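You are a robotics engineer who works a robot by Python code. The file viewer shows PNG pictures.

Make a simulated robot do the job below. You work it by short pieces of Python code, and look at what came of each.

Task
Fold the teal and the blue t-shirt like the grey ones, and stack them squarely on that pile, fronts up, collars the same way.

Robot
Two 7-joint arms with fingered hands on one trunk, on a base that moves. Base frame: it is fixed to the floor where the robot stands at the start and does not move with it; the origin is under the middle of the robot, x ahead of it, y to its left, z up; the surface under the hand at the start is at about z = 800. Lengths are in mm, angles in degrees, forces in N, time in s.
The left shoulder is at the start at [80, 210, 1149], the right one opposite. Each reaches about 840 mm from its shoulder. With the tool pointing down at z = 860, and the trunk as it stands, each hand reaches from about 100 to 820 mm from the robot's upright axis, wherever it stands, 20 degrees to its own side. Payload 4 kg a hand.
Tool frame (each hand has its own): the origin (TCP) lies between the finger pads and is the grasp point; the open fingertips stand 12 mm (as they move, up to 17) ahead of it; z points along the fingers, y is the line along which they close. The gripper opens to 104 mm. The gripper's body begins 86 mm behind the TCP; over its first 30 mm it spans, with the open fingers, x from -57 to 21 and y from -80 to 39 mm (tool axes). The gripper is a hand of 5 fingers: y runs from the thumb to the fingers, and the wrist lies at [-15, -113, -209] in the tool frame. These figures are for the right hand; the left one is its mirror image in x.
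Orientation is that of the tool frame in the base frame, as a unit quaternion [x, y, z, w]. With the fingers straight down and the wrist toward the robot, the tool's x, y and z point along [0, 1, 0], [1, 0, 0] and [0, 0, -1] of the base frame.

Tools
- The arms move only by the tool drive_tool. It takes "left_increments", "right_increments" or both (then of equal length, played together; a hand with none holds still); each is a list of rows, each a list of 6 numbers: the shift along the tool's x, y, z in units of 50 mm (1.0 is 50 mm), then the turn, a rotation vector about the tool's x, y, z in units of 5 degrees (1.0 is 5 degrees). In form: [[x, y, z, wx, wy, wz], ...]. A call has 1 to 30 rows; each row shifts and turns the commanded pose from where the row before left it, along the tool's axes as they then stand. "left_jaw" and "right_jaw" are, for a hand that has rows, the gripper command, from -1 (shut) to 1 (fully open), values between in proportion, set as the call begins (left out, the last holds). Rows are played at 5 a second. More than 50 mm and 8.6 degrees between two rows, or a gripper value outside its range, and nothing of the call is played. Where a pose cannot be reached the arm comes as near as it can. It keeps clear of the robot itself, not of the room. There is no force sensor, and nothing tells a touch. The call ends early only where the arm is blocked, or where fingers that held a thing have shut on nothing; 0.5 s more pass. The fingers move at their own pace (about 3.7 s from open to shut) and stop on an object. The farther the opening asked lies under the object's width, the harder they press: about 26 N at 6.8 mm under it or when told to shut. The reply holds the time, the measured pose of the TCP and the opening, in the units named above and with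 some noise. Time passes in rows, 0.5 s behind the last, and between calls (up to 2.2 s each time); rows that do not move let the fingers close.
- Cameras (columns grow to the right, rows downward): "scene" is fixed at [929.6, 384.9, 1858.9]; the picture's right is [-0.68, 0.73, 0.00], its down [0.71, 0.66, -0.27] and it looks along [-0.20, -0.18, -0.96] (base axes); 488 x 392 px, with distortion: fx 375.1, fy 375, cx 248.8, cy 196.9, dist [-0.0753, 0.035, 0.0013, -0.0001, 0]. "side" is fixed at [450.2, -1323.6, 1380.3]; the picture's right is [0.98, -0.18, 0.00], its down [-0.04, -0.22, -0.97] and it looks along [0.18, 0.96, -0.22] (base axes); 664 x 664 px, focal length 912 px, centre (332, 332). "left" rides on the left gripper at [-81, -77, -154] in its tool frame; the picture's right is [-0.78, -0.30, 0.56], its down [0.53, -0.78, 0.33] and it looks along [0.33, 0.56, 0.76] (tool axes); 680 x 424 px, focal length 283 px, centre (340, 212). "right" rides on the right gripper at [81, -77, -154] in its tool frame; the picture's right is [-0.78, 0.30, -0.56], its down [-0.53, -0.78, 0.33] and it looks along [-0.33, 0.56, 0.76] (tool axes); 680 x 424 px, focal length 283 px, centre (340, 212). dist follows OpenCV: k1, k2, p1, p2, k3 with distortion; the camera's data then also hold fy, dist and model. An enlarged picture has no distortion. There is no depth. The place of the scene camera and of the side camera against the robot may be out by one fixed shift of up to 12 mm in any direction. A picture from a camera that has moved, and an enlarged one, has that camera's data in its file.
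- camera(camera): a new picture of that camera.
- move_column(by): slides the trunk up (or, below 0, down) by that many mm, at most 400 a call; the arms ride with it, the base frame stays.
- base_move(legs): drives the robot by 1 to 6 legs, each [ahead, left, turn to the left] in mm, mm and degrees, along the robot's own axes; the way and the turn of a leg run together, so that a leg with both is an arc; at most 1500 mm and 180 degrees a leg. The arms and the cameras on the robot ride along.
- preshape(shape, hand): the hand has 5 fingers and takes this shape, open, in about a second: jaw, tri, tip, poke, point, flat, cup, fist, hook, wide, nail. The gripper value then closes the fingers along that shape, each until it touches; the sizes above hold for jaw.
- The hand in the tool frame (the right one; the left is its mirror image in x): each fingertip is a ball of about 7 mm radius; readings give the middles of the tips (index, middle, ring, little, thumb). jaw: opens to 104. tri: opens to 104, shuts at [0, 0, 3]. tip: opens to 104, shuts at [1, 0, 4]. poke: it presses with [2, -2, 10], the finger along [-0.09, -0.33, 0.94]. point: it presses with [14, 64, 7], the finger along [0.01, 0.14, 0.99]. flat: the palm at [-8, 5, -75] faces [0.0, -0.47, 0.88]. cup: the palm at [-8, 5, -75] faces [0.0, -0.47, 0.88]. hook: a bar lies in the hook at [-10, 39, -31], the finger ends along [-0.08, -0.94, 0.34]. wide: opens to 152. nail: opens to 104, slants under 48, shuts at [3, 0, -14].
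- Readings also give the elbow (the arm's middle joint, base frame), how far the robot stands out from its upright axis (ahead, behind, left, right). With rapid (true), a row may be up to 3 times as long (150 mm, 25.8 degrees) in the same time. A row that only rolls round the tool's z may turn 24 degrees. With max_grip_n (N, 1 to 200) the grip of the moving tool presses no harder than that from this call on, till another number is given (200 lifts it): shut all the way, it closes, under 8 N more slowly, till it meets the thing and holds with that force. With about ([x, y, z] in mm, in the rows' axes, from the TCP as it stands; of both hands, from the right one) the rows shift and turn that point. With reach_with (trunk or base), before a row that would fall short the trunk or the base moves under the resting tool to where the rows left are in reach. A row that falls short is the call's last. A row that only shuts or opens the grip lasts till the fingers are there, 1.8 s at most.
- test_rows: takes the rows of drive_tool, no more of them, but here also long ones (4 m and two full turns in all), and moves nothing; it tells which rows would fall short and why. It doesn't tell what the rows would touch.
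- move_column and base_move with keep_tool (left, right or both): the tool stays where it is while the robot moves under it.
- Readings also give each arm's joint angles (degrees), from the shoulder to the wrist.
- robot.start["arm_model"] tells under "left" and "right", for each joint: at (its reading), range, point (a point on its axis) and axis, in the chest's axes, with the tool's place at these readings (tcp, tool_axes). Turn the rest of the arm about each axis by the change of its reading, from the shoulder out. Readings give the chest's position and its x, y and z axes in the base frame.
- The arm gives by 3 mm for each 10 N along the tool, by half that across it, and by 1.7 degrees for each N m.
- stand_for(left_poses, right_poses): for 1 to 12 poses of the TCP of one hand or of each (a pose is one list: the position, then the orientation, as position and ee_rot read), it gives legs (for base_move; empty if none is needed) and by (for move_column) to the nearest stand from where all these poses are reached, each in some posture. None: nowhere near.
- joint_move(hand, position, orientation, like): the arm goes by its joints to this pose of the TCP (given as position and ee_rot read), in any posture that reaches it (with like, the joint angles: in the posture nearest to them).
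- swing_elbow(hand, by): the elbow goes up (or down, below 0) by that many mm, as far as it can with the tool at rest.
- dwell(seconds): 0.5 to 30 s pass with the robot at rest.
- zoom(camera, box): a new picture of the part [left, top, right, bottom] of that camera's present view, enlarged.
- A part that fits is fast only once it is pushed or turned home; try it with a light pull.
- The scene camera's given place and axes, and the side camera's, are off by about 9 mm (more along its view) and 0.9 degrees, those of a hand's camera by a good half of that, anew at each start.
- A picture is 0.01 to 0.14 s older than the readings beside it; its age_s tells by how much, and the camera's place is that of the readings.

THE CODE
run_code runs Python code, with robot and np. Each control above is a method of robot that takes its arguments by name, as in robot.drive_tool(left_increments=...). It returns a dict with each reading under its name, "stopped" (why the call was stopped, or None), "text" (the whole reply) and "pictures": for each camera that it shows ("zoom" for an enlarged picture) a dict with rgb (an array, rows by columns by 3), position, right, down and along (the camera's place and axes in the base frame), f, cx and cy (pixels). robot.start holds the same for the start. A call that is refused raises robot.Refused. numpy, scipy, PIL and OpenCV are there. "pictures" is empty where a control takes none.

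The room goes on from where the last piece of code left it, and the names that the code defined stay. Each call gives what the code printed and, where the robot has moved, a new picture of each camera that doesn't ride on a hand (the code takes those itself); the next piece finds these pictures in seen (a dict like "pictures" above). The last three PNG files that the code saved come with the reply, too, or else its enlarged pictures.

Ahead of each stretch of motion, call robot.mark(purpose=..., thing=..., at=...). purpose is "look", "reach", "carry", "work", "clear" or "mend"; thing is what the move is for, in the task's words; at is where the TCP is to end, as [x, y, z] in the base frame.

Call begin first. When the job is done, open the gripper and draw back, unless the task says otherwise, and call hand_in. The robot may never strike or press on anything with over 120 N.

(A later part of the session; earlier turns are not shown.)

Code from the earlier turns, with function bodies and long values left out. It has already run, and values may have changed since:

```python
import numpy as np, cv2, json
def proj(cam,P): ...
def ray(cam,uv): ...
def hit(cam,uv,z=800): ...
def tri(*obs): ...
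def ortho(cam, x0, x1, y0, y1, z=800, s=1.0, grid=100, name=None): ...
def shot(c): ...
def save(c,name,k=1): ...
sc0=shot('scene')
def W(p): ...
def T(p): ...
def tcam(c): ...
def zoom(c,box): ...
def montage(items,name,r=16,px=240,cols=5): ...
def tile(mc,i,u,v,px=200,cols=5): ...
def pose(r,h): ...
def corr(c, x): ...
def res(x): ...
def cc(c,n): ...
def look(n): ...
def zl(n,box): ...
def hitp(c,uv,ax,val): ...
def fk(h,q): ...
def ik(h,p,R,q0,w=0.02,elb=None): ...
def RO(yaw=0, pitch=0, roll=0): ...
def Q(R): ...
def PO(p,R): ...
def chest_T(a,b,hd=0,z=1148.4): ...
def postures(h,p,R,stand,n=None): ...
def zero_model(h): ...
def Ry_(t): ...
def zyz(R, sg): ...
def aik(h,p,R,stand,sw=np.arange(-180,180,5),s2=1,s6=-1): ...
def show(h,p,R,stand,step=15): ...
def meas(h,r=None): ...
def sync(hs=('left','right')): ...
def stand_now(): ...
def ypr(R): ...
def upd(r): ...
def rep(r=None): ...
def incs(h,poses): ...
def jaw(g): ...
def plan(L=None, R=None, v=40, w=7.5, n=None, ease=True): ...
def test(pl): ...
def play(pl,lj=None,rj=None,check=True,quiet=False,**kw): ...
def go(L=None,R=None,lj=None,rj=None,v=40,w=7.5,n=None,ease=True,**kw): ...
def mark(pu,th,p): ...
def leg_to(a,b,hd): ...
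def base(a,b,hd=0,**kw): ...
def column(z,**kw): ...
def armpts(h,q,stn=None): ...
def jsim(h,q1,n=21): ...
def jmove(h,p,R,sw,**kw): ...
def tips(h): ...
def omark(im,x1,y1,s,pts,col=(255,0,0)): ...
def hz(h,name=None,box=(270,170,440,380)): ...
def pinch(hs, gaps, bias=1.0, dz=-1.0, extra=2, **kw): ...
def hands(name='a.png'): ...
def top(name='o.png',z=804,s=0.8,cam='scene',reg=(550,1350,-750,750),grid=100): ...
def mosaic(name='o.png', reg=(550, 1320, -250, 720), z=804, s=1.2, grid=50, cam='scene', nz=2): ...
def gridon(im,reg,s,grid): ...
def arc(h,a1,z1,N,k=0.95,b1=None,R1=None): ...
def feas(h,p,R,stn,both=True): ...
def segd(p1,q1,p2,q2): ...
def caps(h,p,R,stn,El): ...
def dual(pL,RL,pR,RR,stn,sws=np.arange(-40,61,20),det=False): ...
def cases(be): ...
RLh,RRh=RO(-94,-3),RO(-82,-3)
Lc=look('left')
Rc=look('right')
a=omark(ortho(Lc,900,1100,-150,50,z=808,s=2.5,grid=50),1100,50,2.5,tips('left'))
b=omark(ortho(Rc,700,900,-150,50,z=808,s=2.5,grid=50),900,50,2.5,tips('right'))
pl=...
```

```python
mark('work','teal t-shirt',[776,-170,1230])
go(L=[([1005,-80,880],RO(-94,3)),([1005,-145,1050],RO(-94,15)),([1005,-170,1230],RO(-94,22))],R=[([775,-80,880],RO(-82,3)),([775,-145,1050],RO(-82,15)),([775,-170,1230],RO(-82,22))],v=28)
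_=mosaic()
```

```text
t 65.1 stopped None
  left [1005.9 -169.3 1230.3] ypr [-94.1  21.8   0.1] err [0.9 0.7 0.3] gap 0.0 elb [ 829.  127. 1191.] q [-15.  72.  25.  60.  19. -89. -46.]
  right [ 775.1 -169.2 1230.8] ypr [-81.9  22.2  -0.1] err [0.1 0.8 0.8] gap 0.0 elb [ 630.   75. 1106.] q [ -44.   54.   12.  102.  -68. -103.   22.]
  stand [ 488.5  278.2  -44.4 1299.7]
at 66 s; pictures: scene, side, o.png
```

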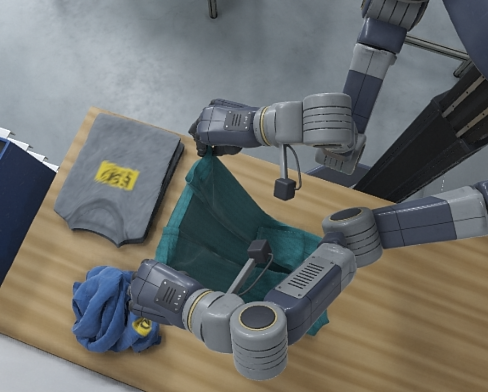

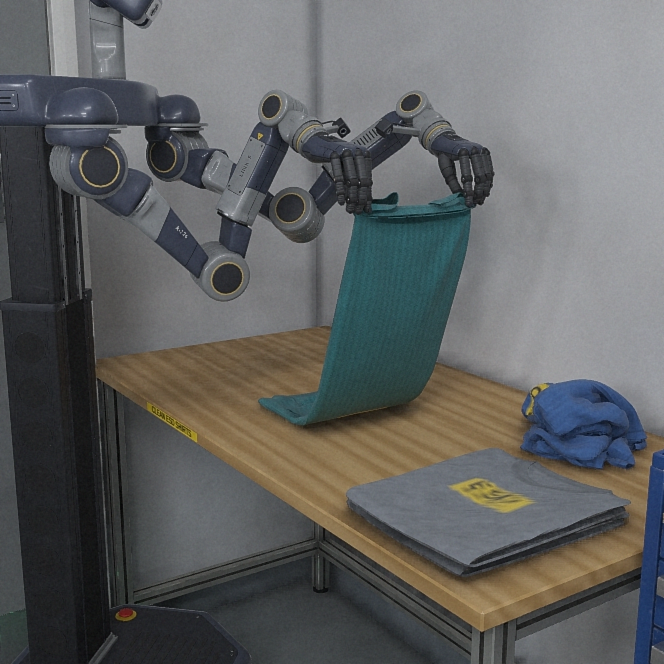

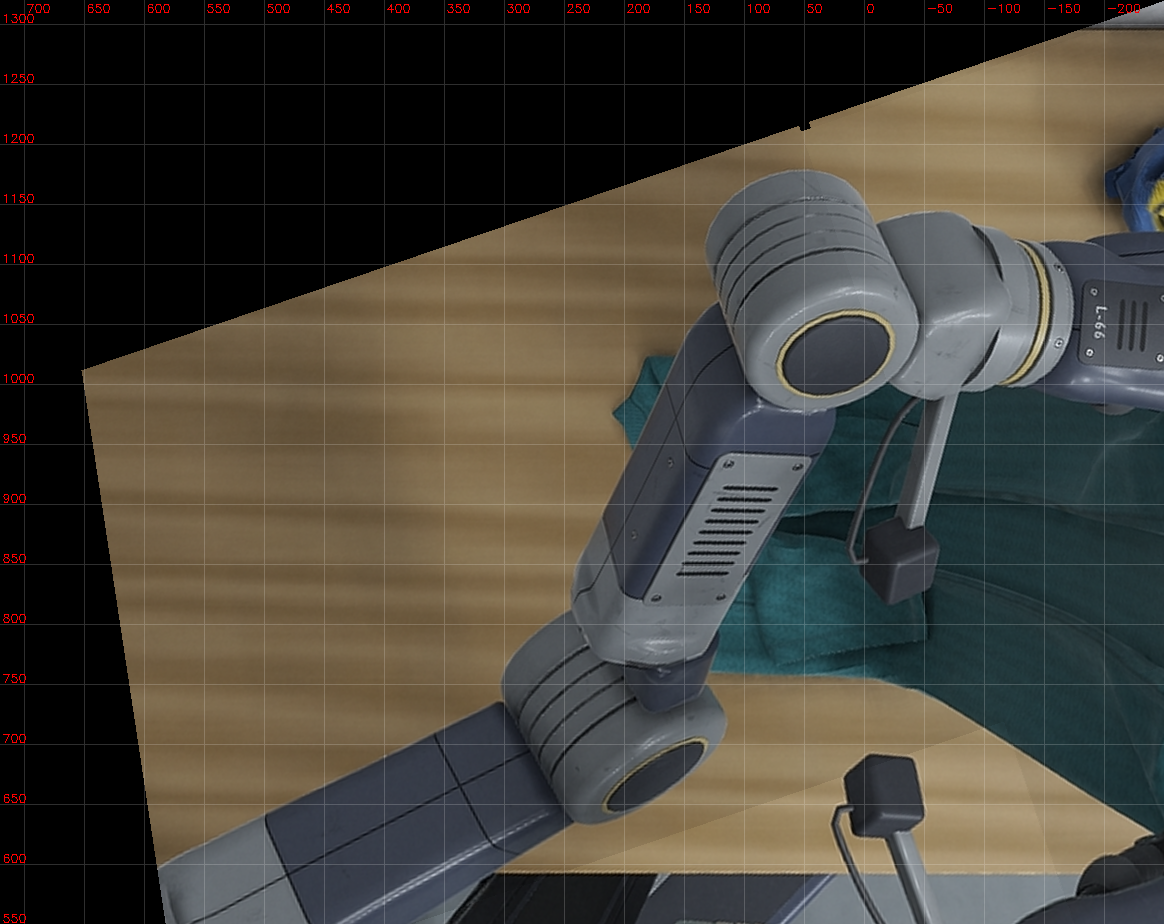

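```python
wp=[(-160,1170)]+[(-150+r*np.sin(t),820+r*np.cos(t)) for t,r in[(np.radians(d),303*(1-0.10*np.sin(np.radians(2*d)))) for d in(0,20,40,60,78)]]+[(150,836)]
print(np.round(wp))
L=[([1007,b,z],RO(-94,22)) for b,z in wp]; R=[([777,b,z],RO(-82+4*i/6,22)) for i,(b,z) in enumerate(wp)]
pl=plan(L=L,R=R,v=26); print(test(pl))
mark('work','teal t-shirt',[777,150,836])
play(pl)
_=mosaic(reg=(650,1150,-250,350),s=1.8,z=815)
save(zl('side',[230,320,500,500]),'b.png',1.4)
hands()
```

```text
[[-160. 1170.]
 [-150. 1123.]
 [ -53. 1086.]
 [  26. 1029.]
 [  90.  958.]
 [ 134.  880.]
 [ 150.  836.]]
every row is in reach
t 72.5 stopped None
  left [1006.9  150.9  835.8] ypr [-94.1  22.1   0.2] err [-0.1  0.9 -0.2] gap 0.0 elb [ 742.  407. 1005.] q [ 67.  14. -39.  72.  69. -78. -91.]
  right [777.1 151.1 835.7] ypr [-78.   22.2  -0.2] err [ 0.1  1.1 -0.3] gap 0.0 elb [ 485.  148. 1022.] q [ -85.   26.    4.   54.  -56. -106.  113.]
  stand [ 488.4  278.1  -44.4 1299.8]
at 72 s; pictures: scene, side, o.png, b.png, a.png
```

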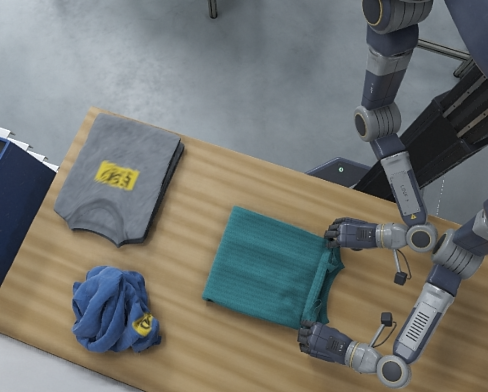

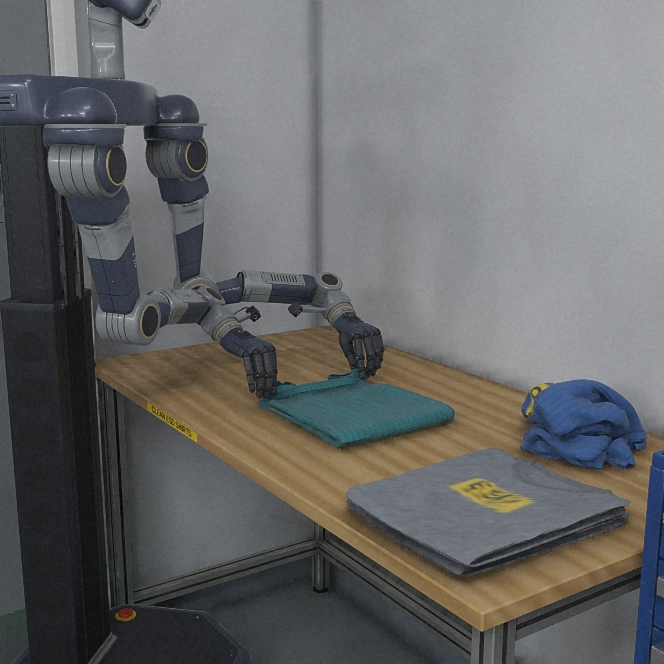

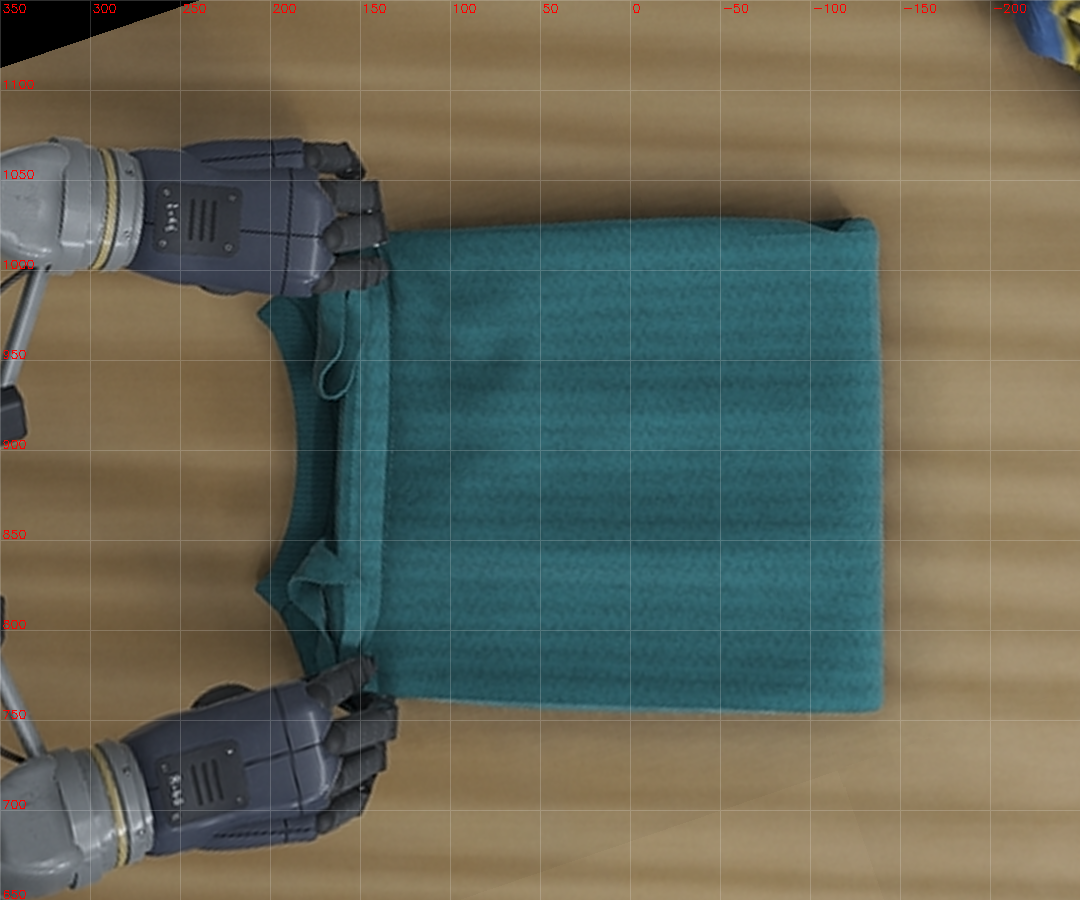

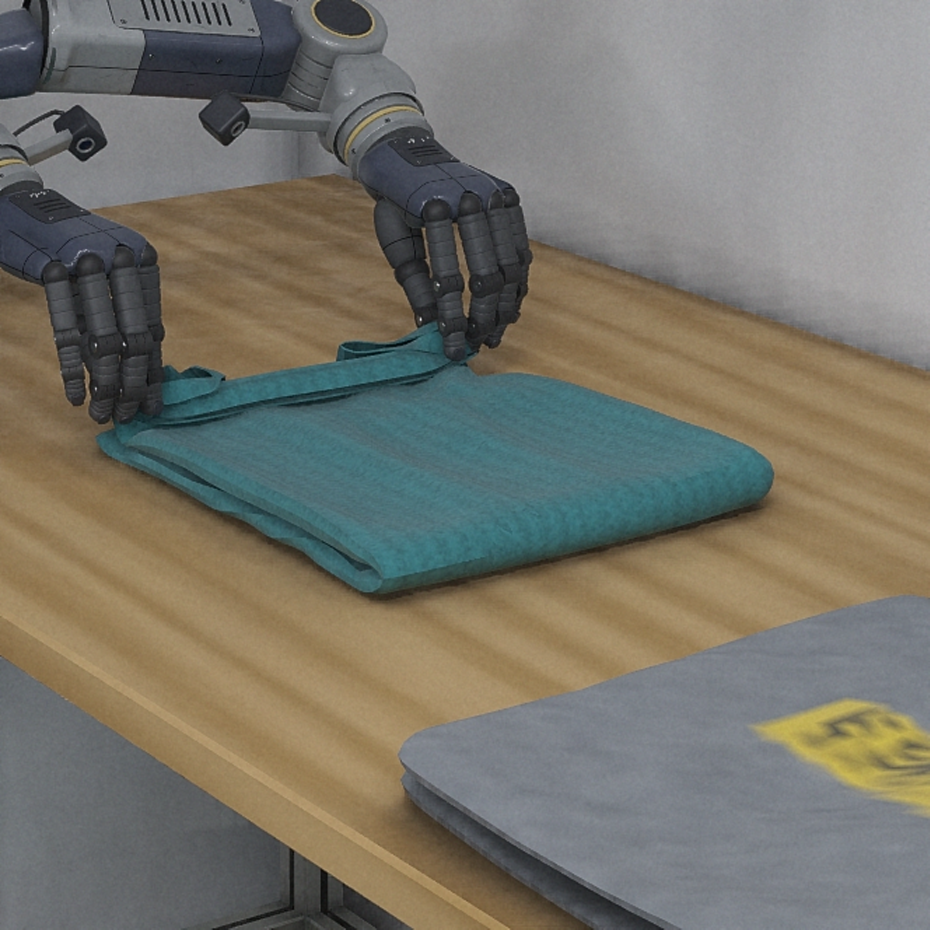

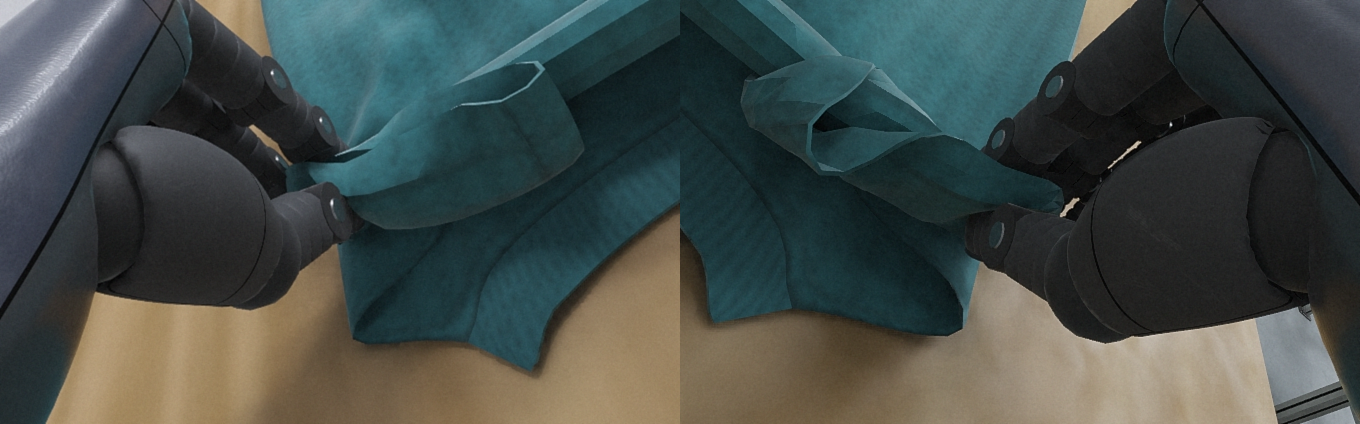

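```python
mark('clear','teal t-shirt',[780,222,880])
pl=plan(L=[([1005,163,835],RO(-94,12)),([1002,188,830],RO(-94,3)),([1000,215,827],RO(-94,-2)),([1000,222,875],RO(-94,-3))],
        R=[([779,163,835],RO(-78,12)),([781,188,830],RO(-78,3)),([784,215,827],RO(-78,-2)),([782,222,875],RO(-78,-3))],v=8,w=4,n=18)
print(test(pl))
play(pl,lj=32,rj=32)
_=mosaic(reg=(650,1150,-250,350),s=1.8,z=815)
save(zl('side',[230,320,500,500]),'b.png',1.4)
hands()
```

```text
every row is in reach
t 76.3 stopped None
  left [1000.4  222.5  874.9] ypr [-93.9  -2.7  -0.1] err [ 0.4  0.5 -0.1] gap 32.5 elb [ 746.  417. 1007.] q [ 72.  16. -44.  91.  44. -92. -72.]
  right [782.4 222.8 874.6] ypr [-77.8  -2.6   0. ] err [ 0.4  0.8 -0.4] gap 32.1 elb [ 495.  162. 1029.] q [ -86.   30.    9.   69.  -38. -108.  103.]
  stand [ 488.5  278.2  -44.4 1299.3]
at 76 s; pictures: scene, side, o.png, b.png, a.png
```

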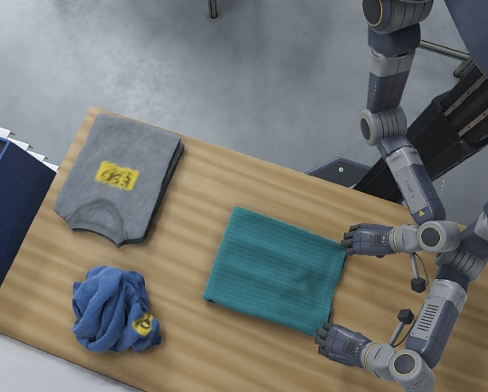

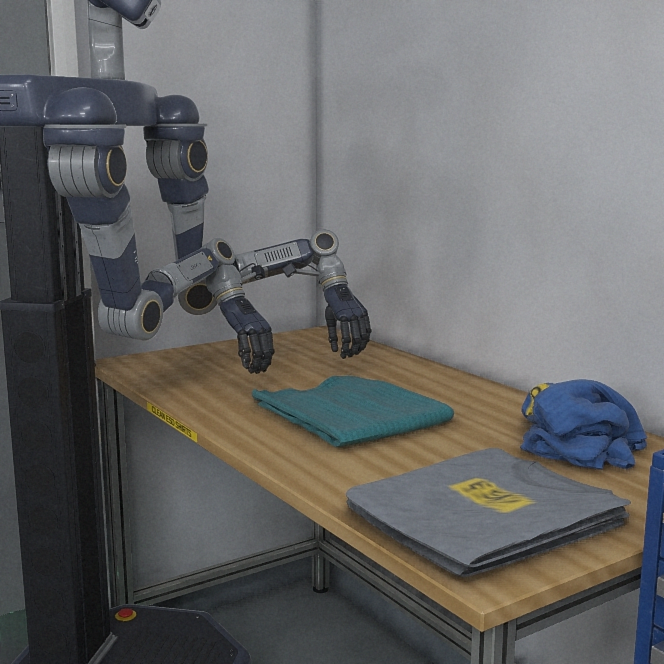

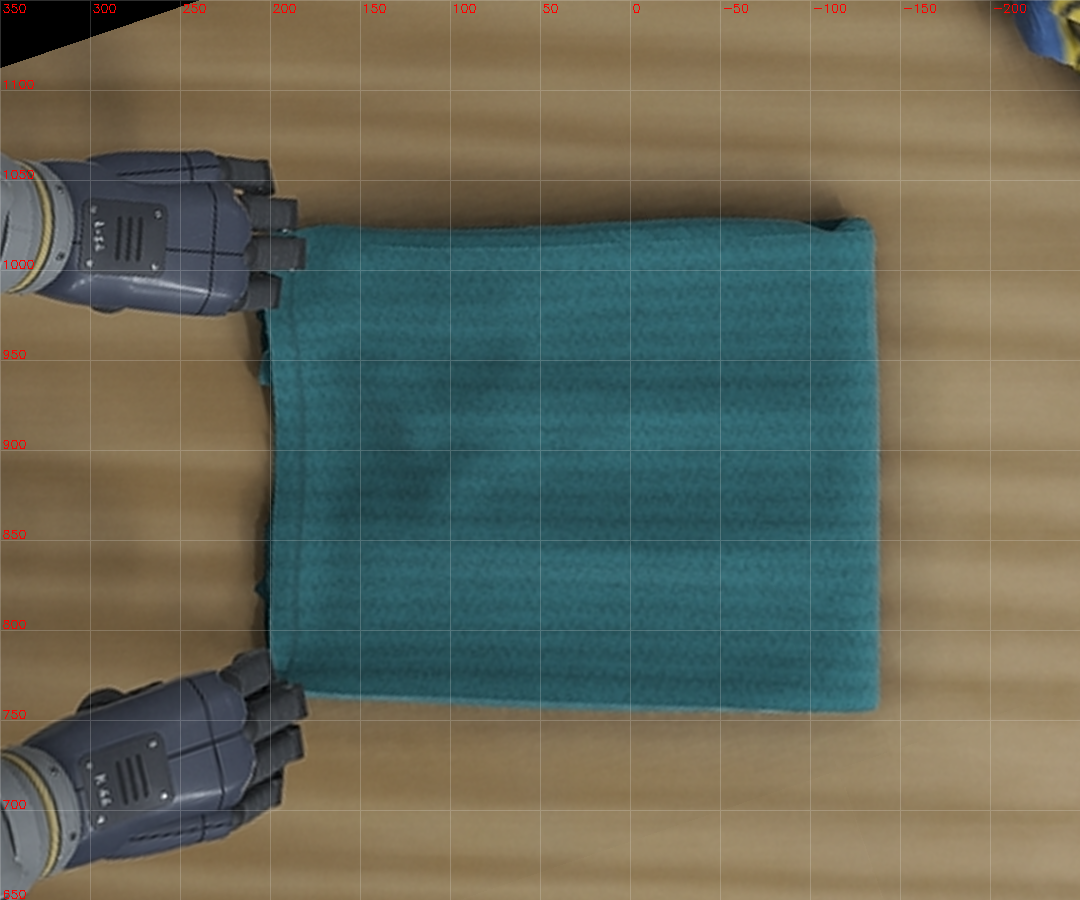

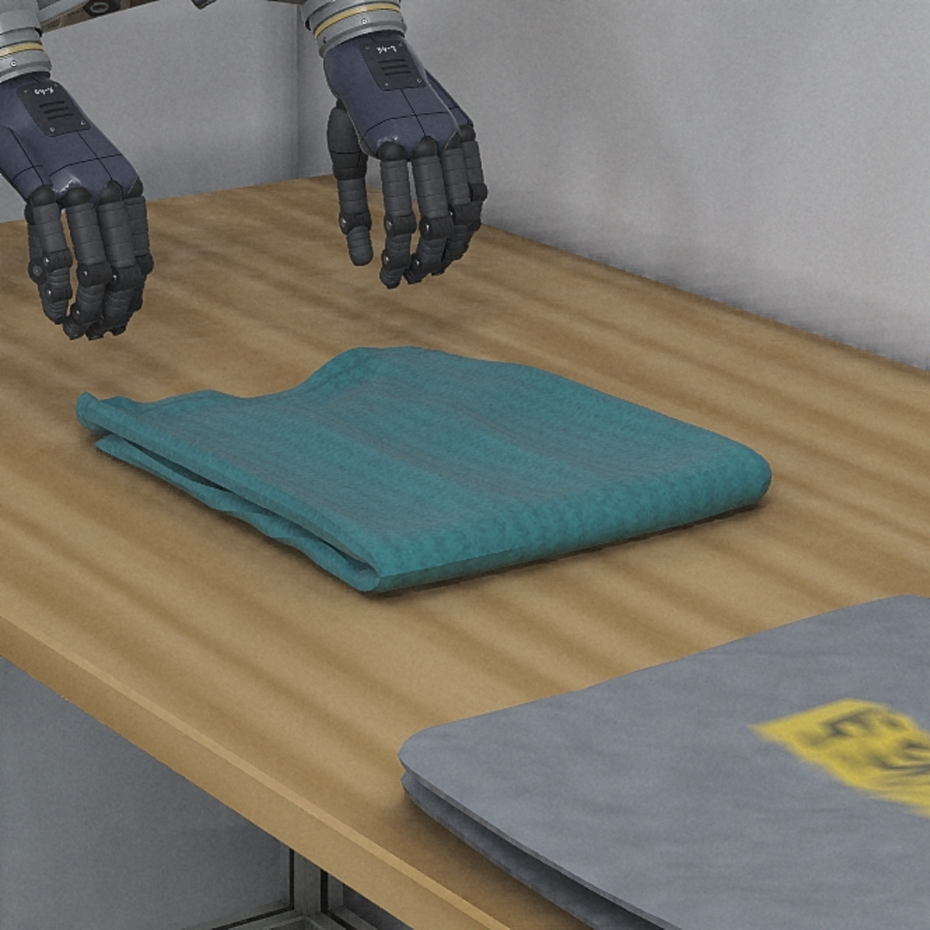

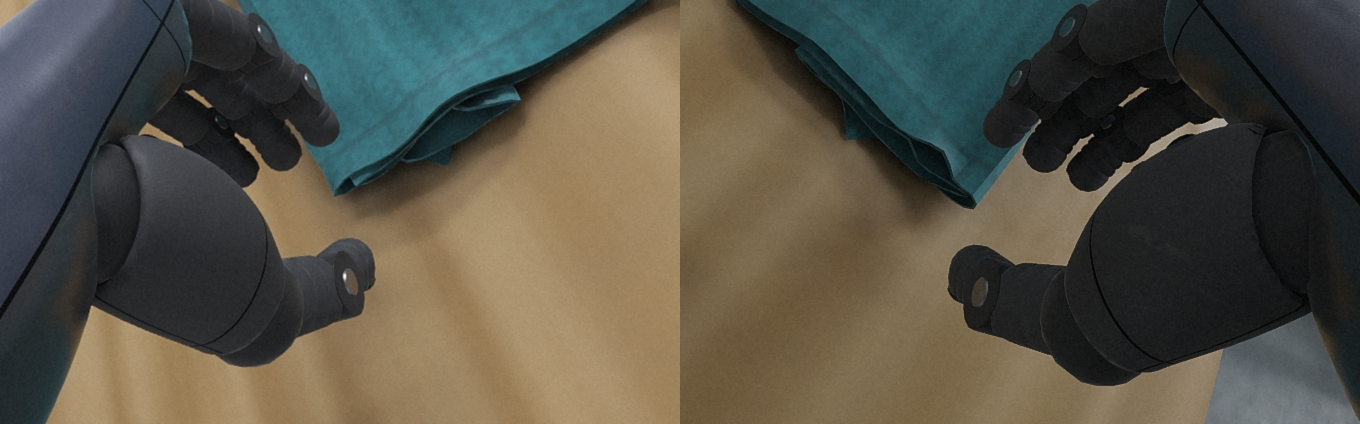

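```python
RLh,RRh=RO(-94,-8),RO(-82,-8)
mark('reach','teal t-shirt',[778,-120,816])
pl=plan(L=[([1005,-60,875],RLh),([1005,-119,845],RLh)],R=[([778,-60,875],RRh),([778,-119,845],RRh)]); play(pl,lj=42,rj=42)
go(L=[([1005,-119,816],RLh)],R=[([778,-119,816],RRh)],v=8)
print(tips('left'),tips('right'))
mark('carry','teal t-shirt',[778,-104,816])
pinch(['left','right'],[42,42],bias=-0.8,dz=-0.5)
hands()
save(zl('side',[310,370,480,480]),'b.png',1.3)
```

```text
t 79.0 stopped None
  left [1005.1 -119.4  845.3] ypr [-94.1  -8.    0.1] err [ 0.1 -0.4  0.3] gap 42.0 elb [ 883.  227. 1119.] q [  3.  56. -42.  28.  55. -54. -43.]
  right [ 777.6 -118.4  845.1] ypr [-82.   -7.7  -0.1] err [-0.4  0.6  0.1] gap 41.2 elb [ 480.   86. 1010.] q [-48.  19.  27.  81. -34. -82.  58.]
  stand [ 488.4  278.1  -44.4 1299.6]
t 80.5 stopped None
  left [1005.5 -120.   817. ] ypr [-94.1  -7.8   0.1] err [ 0.5 -1.   1. ] gap 42.4 elb [ 875.  213. 1122.] q [ -0.  57. -40.  18.  57. -49. -49.]
  right [ 777.4 -118.6  817.2] ypr [-82.   -7.6  -0. ] err [-0.6  0.4  1.2] gap 41.4 elb [ 476.   86. 1009.] q [-47.  18.  27.  76. -34. -77.  61.]
  stand [ 488.5  278.2  -44.4 1299.7]
[[ 997.3 -145.9  809. ]
 [1014.7 -147.9  809.7]
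 [1031.  -151.   813.5]
 [1045.9 -154.4  824.1]
 [1007.3  -90.8  817.9]] [[ 787.3 -145.6  809.6]
 [ 771.7 -147.5  809.2]
 [ 754.3 -151.4  812.9]
 [ 738.8 -155.7  825.1]
 [ 772.7  -89.7  817.9]]
t 83.1 stopped None
  left [1005.8 -106.1  818. ] ypr [-94.1  -7.9   0.1] err [-0.2 -1.3  2.5] gap 0.0 elb [ 878.  231. 1110.] q [  3.  54. -41.  25.  55. -51. -46.]
  right [ 776.3 -104.1  818.2] ypr [-82.1  -8.    0.2] err [0.3 0.8 2.7] gap 0.0 elb [ 471.   87. 1008.] q [-49.  17.  27.  77. -33. -79.  63.]
  stand [ 488.5  278.2  -44.4 1299.6]
at 83 s; pictures: scene, side, a.png, b.png
```

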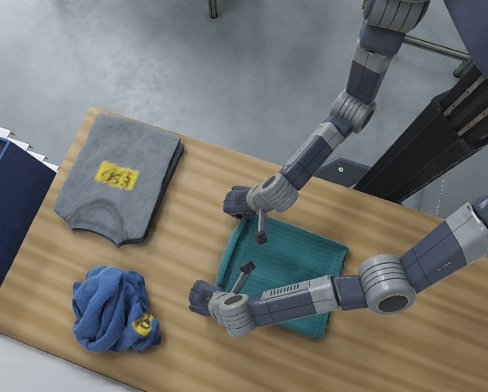

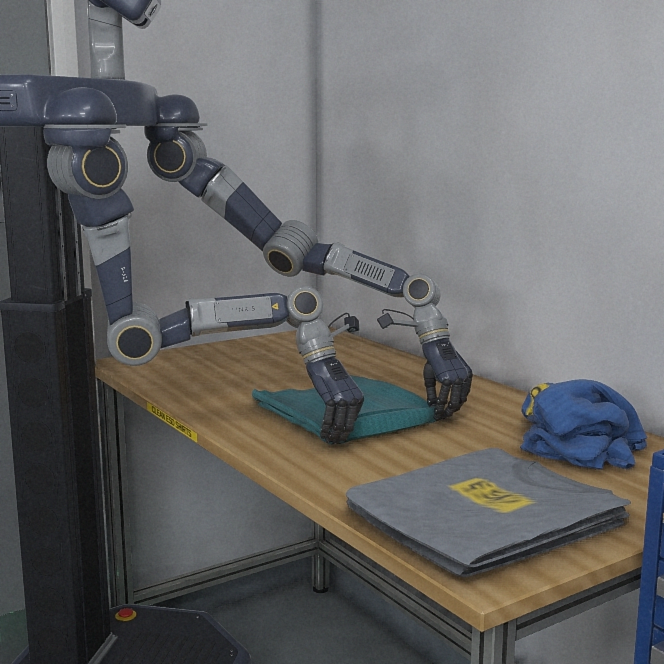

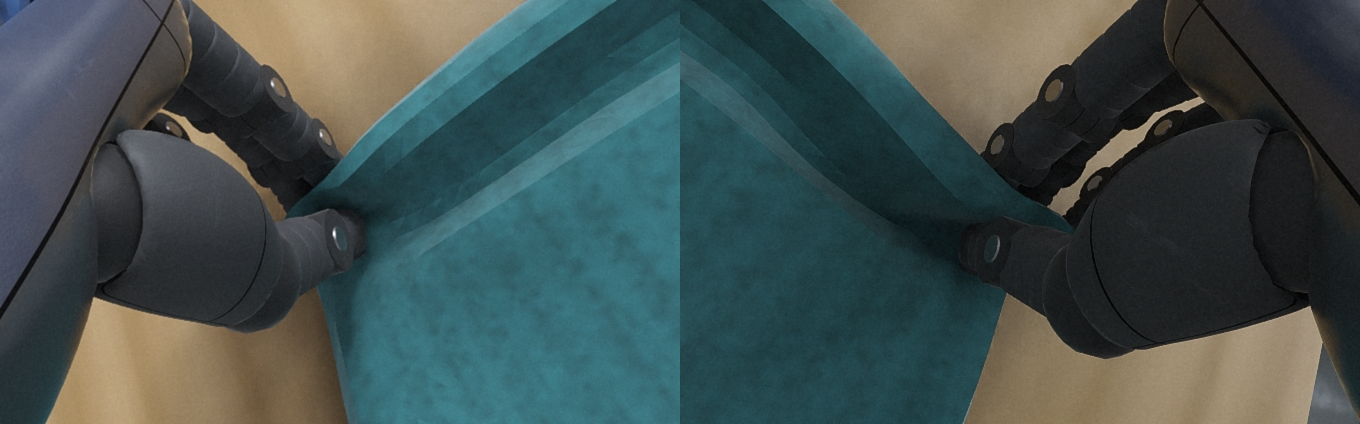

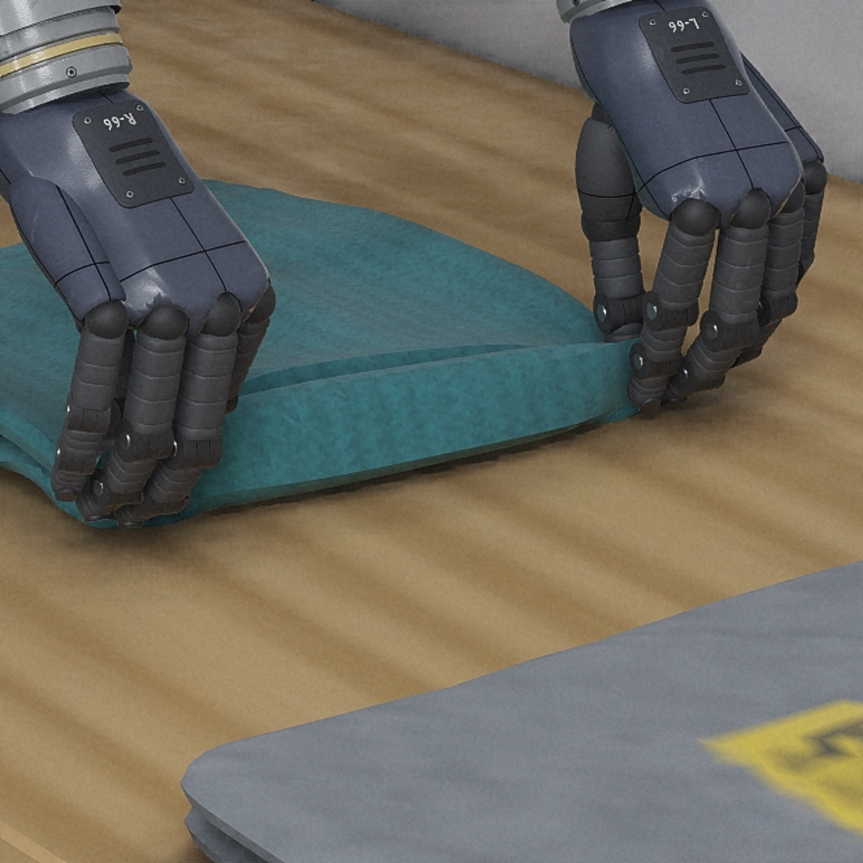

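```python
def pair(c,yaw,pitch,d=230,toe=(-4,8)):
    t=np.radians(yaw); l=np.array([-np.sin(t),np.cos(t),0]); c=np.array(c,float)
    return (c+l*d/2,RO(yaw+toe[0],pitch)),(c-l*d/2,RO(yaw+toe[1],pitch))
def gopair(wps,d=230,toe=(-4,8),**kw):
    P=[pair(*w,d=d,toe=toe) for w in wps]; return go(L=[p[0] for p in P],R=[p[1] for p in P],**kw)
mark('carry','teal t-shirt',[830,-230,1235])
gopair([([891,-100,880],-90,-4),([891,-70,1030],-90,6),([891,-60,1170],-90,14),([895,-85,1220],-75,17),([905,-115,1232],-60,19),([912,-140,1235],-44.4,20)],v=28,w=5)
save(zl('side',[300,150,620,470]),'b.png',1.4)
```

```text
t 88.8 stopped None
  left [ 992.3  -56.9 1234.8] ypr [-48.2  19.9   0.1] err [-0.2  0.9 -0.2] gap 0.0 elb [ 941.  270. 1163.] q [ 19.  66. -41. 100.  21. -95.  33.]
  right [ 830.9 -221.1 1236.3] ypr [-36.3  19.9  -0.1] err [-0.6  1.1  1.3] gap 0.0 elb [ 673.   77. 1173.] q [-42.  68.  44. 101. -31. -90. -31.]
  stand [ 488.4  278.1  -44.4 1299.4]
at 89 s; pictures: scene, side, b.png
```

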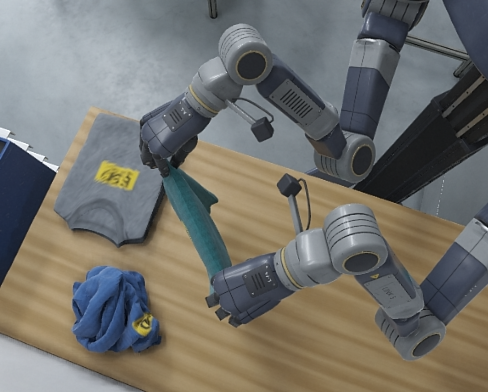

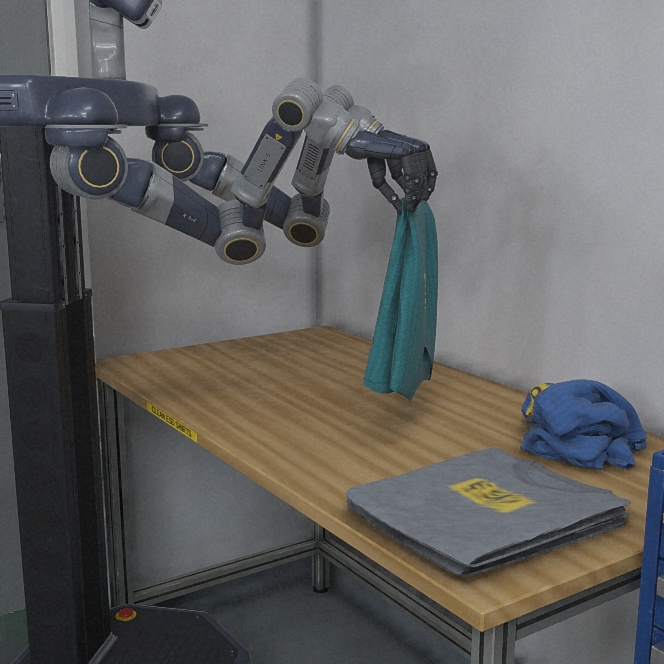

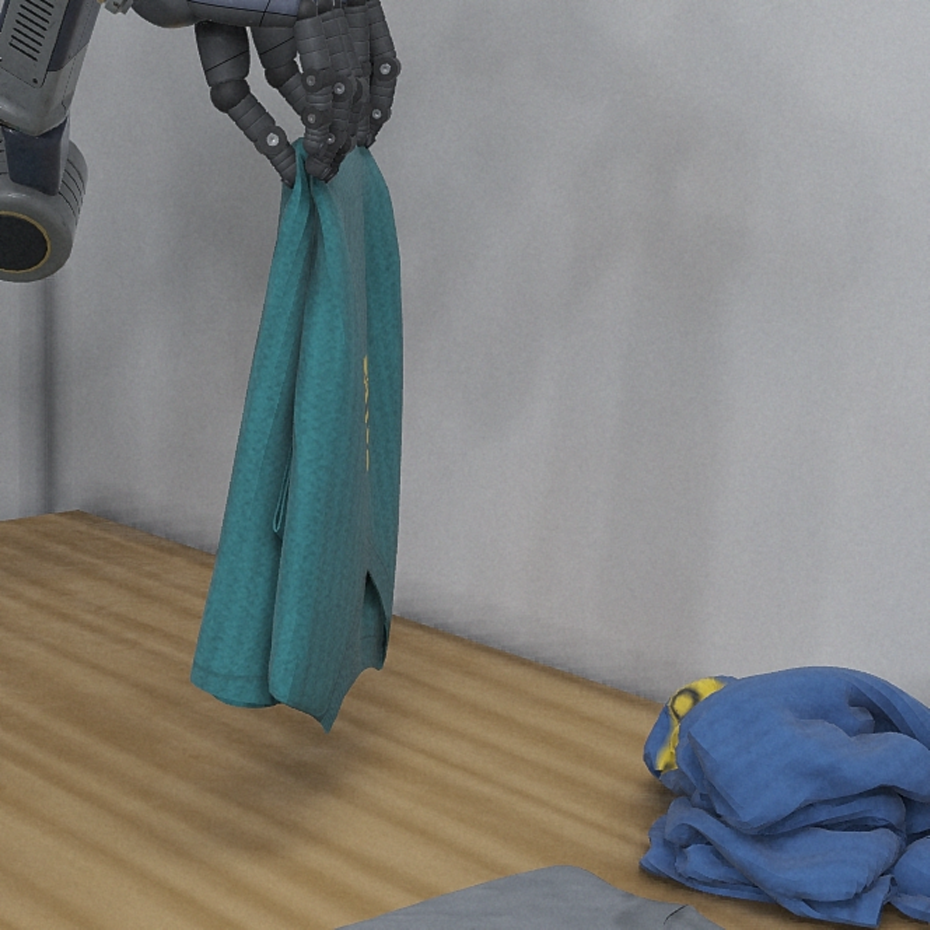

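```python
mark('carry','teal t-shirt',[830,-605,1235])
base(235,-490,0)
save(zl('side',[400,100,664,580]),'b.png',1.4)
Lc=look('left');Rc=look('right');save(np.hstack([Lc['rgb'],Rc['rgb']]),'a.png')
```

```text
t 93.8 stopped None
  left [ 825.9 -384.8 1235.3] ypr [-4.3 20.2 -0.3] err [0. 0. 0.] gap 0.0 elb [ 560. -185. 1163.] q [ 19.  66. -41. 100.  22. -95.  32.]
  right [ 823.  -615.1 1235.8] ypr [ 7.7 19.9 -0.1] err [0. 0. 0.] gap 0.0 elb [ 502. -512. 1172.] q [-42.  68.  44. 101. -30. -90. -30.]
  stand [ 228.  -492.5   -0.2 1299.4]
at 95 s; pictures: scene, side, b.png, a.png
```

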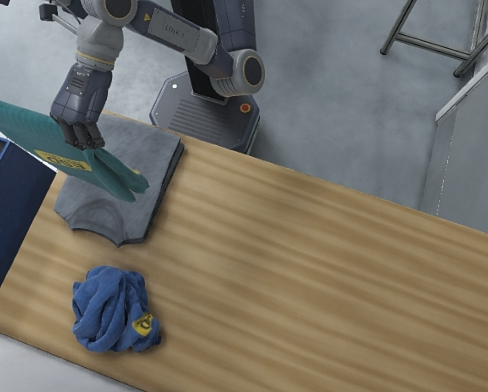

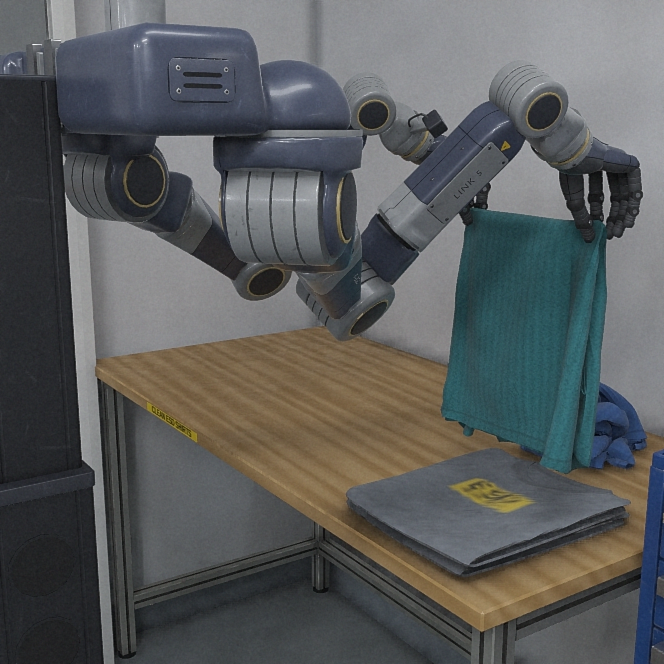

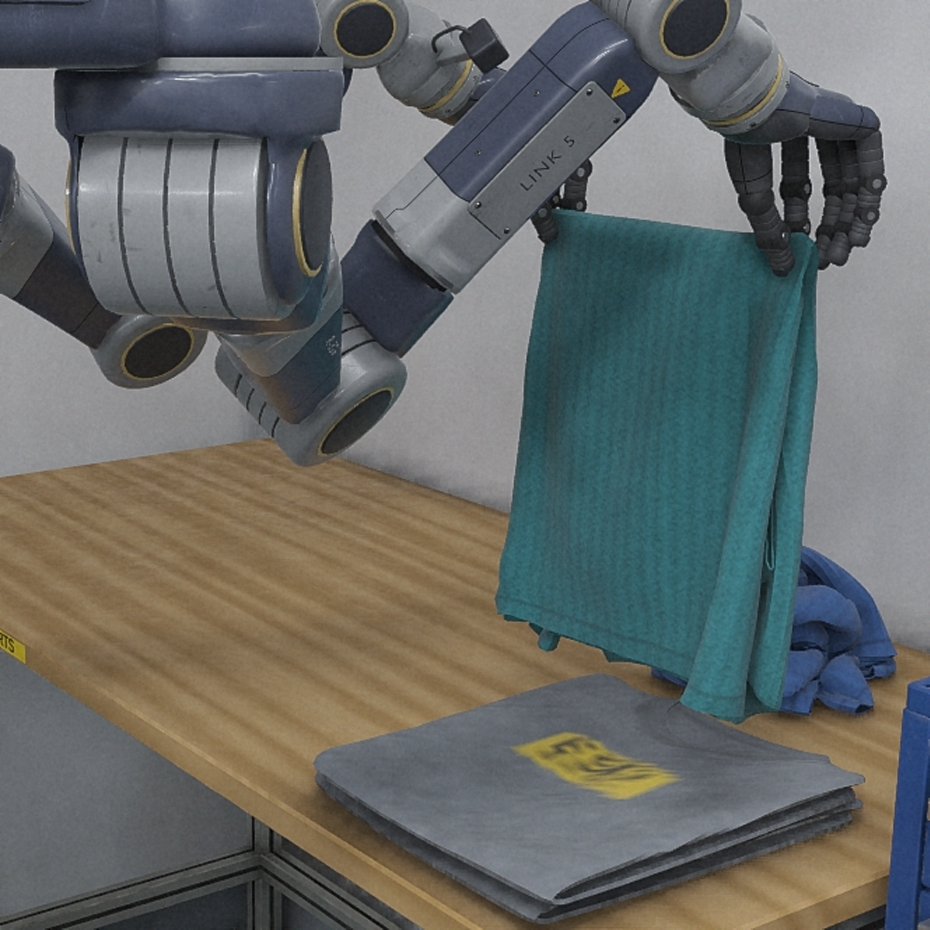

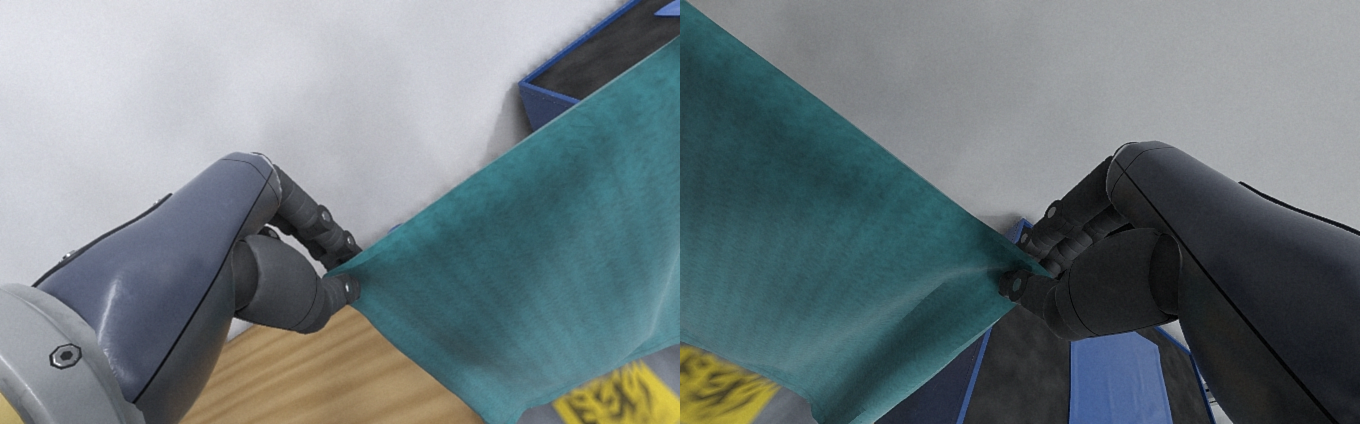

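```python
D=look('side');S=look('scene')
zb=zl('side',[400,100,664,580]); k=1.4
print('hem left',hitp(zb,(497/k,612/k),1,-365),'hem right',hitp(zb,(730/k,722/k),1,-630),'peak',hitp(zb,(612/k,662/k),0,832))
print('print corner',tri((cc(zc_,'side') if False else zb,(512/k,748/k)),(cc(sc0,'scene'),(139,172))))
print('pile near right top',hitp(zb,(560/k,893/k),1,-630),'near left',hitp(zb,(318/k,758/k),1,-358),'mid right',hitp(zb,(700/k,832/k),1,-632))
z1=zl('scene',[0,60,200,220]);save(z1,'a.png',2)
```

```text
hem left [ 790.2 -365.   923.6] hem right [ 772.4 -630.   921.5] peak [ 832.  -455.2  899.8]
print corner (array([ 755. , -429.3,  836.6]), [0.7, 0.7])
pile near right top [ 621.3 -630.   837.2] near left [ 619.4 -358.   834.9] mid right [ 746.9 -632.   847.8]
at 95 s; pictures: a.png
```

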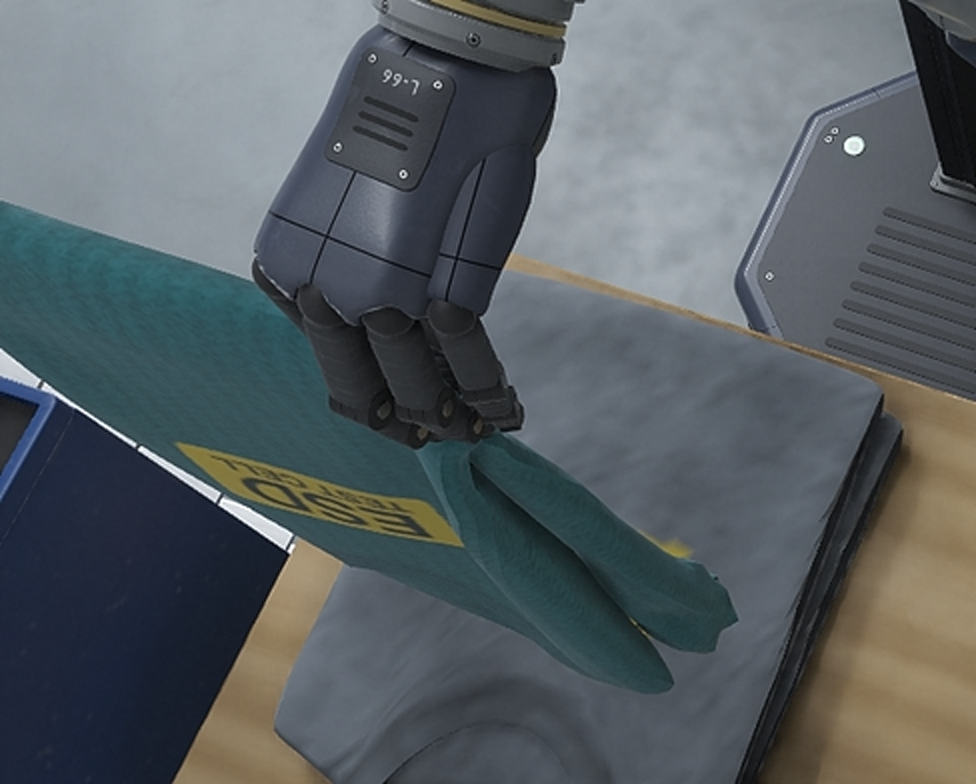

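```python
mark('carry','teal t-shirt',[650,-602,860])
B=-487
gopair([([920,B,1205],0,20),([988,B,1165],0,20),([992,B,1136],0,20)],v=24)
gopair([([965,B,1118],0,20),([900,B,1066],0,22),([800,B,975],0,25),([715,B,900],0,28),([650,B,864],0,30)],v=20)
_=mosaic(reg=(550,1100,-720,-250),s=1.8,z=845)
save(zl('side',[380,380,664,620]),'b.png',1.4)
```

```text
t 97.8 stopped None
  left [ 992.3 -373.6 1135.9] ypr [-4.  20.1 -0. ] err [ 0.3 -1.6 -0.1] gap 0.0 elb [ 573. -217. 1166.] q [ 12.  66. -41.  59.  19. -59.  23.]
  right [ 992.3 -603.5 1135.8] ypr [ 8.  20.1 -0. ] err [ 0.3 -1.5 -0.2] gap 0.0 elb [ 548. -567. 1178.] q [-27.  69.  46.  57. -24. -57. -24.]
  stand [ 228.1 -492.6   -0.2 1299.2]
t 103.3 stopped None
  left [ 650.4 -373.2  866. ] ypr [-4.2 30.1  0.5] err [ 0.4 -1.2  2. ] gap 0.0 elb [ 154. -339. 1050.] q [ 22. -30. -24. 103.   1.  -8. -14.]
  right [ 650.2 -603.7  864.2] ypr [ 7.7 29.8  0.3] err [ 0.2 -1.7  0.2] gap 0.0 elb [ 222. -834. 1043.] q [-59. -28.  20. 102. -58. -30.  78.]
  stand [ 228.1 -492.6   -0.2 1299.8]
at 103 s; pictures: scene, side, o.png, b.png
```

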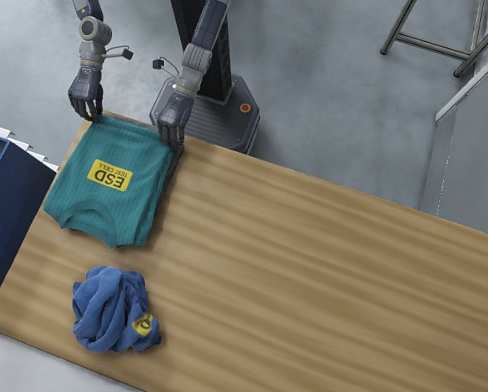

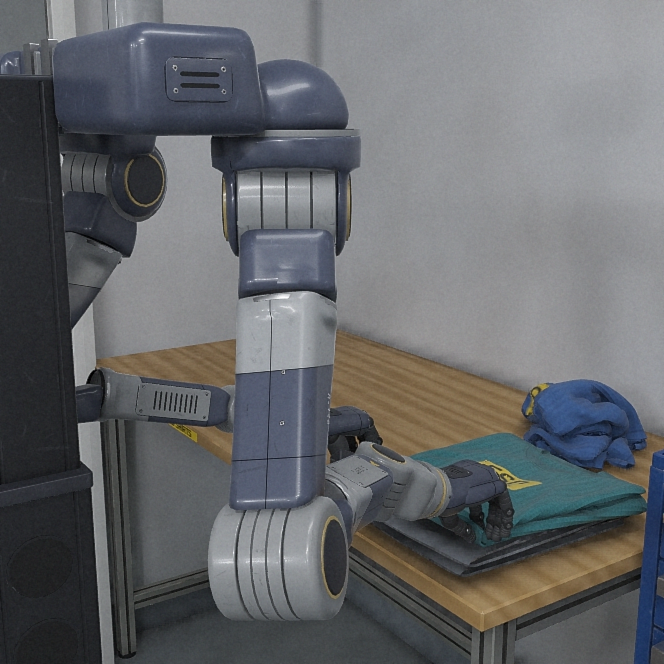

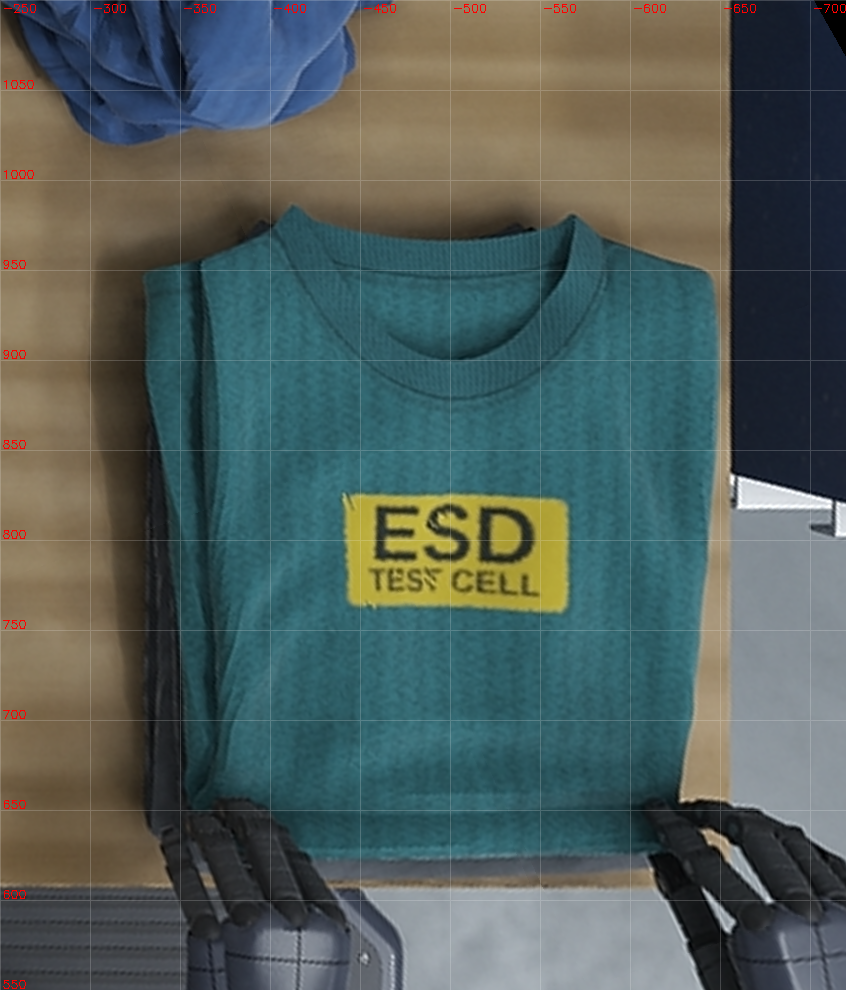

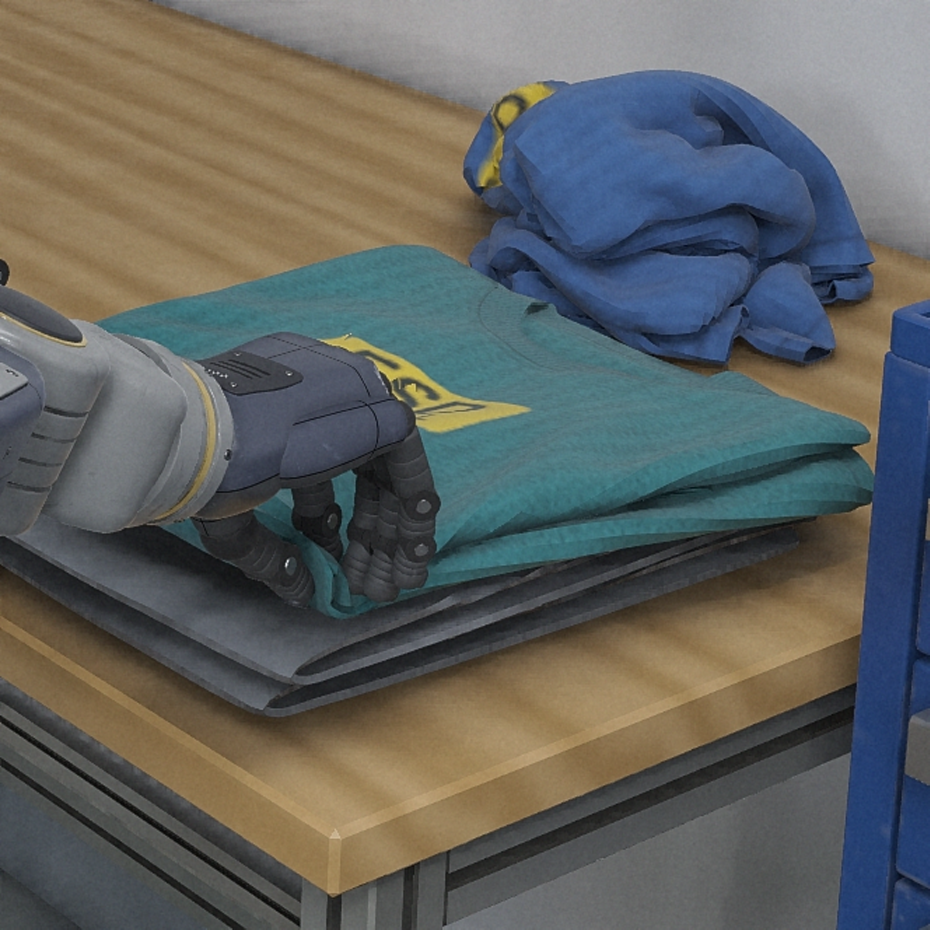

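```python
save(zl('side',[540,460,664,560]),'a.png',1.4)
save(zl('scene',[110,160,200,260]),'b.png',2)
Lc=look('left');Rc=look('right');save(np.hstack([Lc['rgb'],Rc['rgb']]),'c.png')
```

```text
at 103 s; pictures: a.png, b.png, c.png
```

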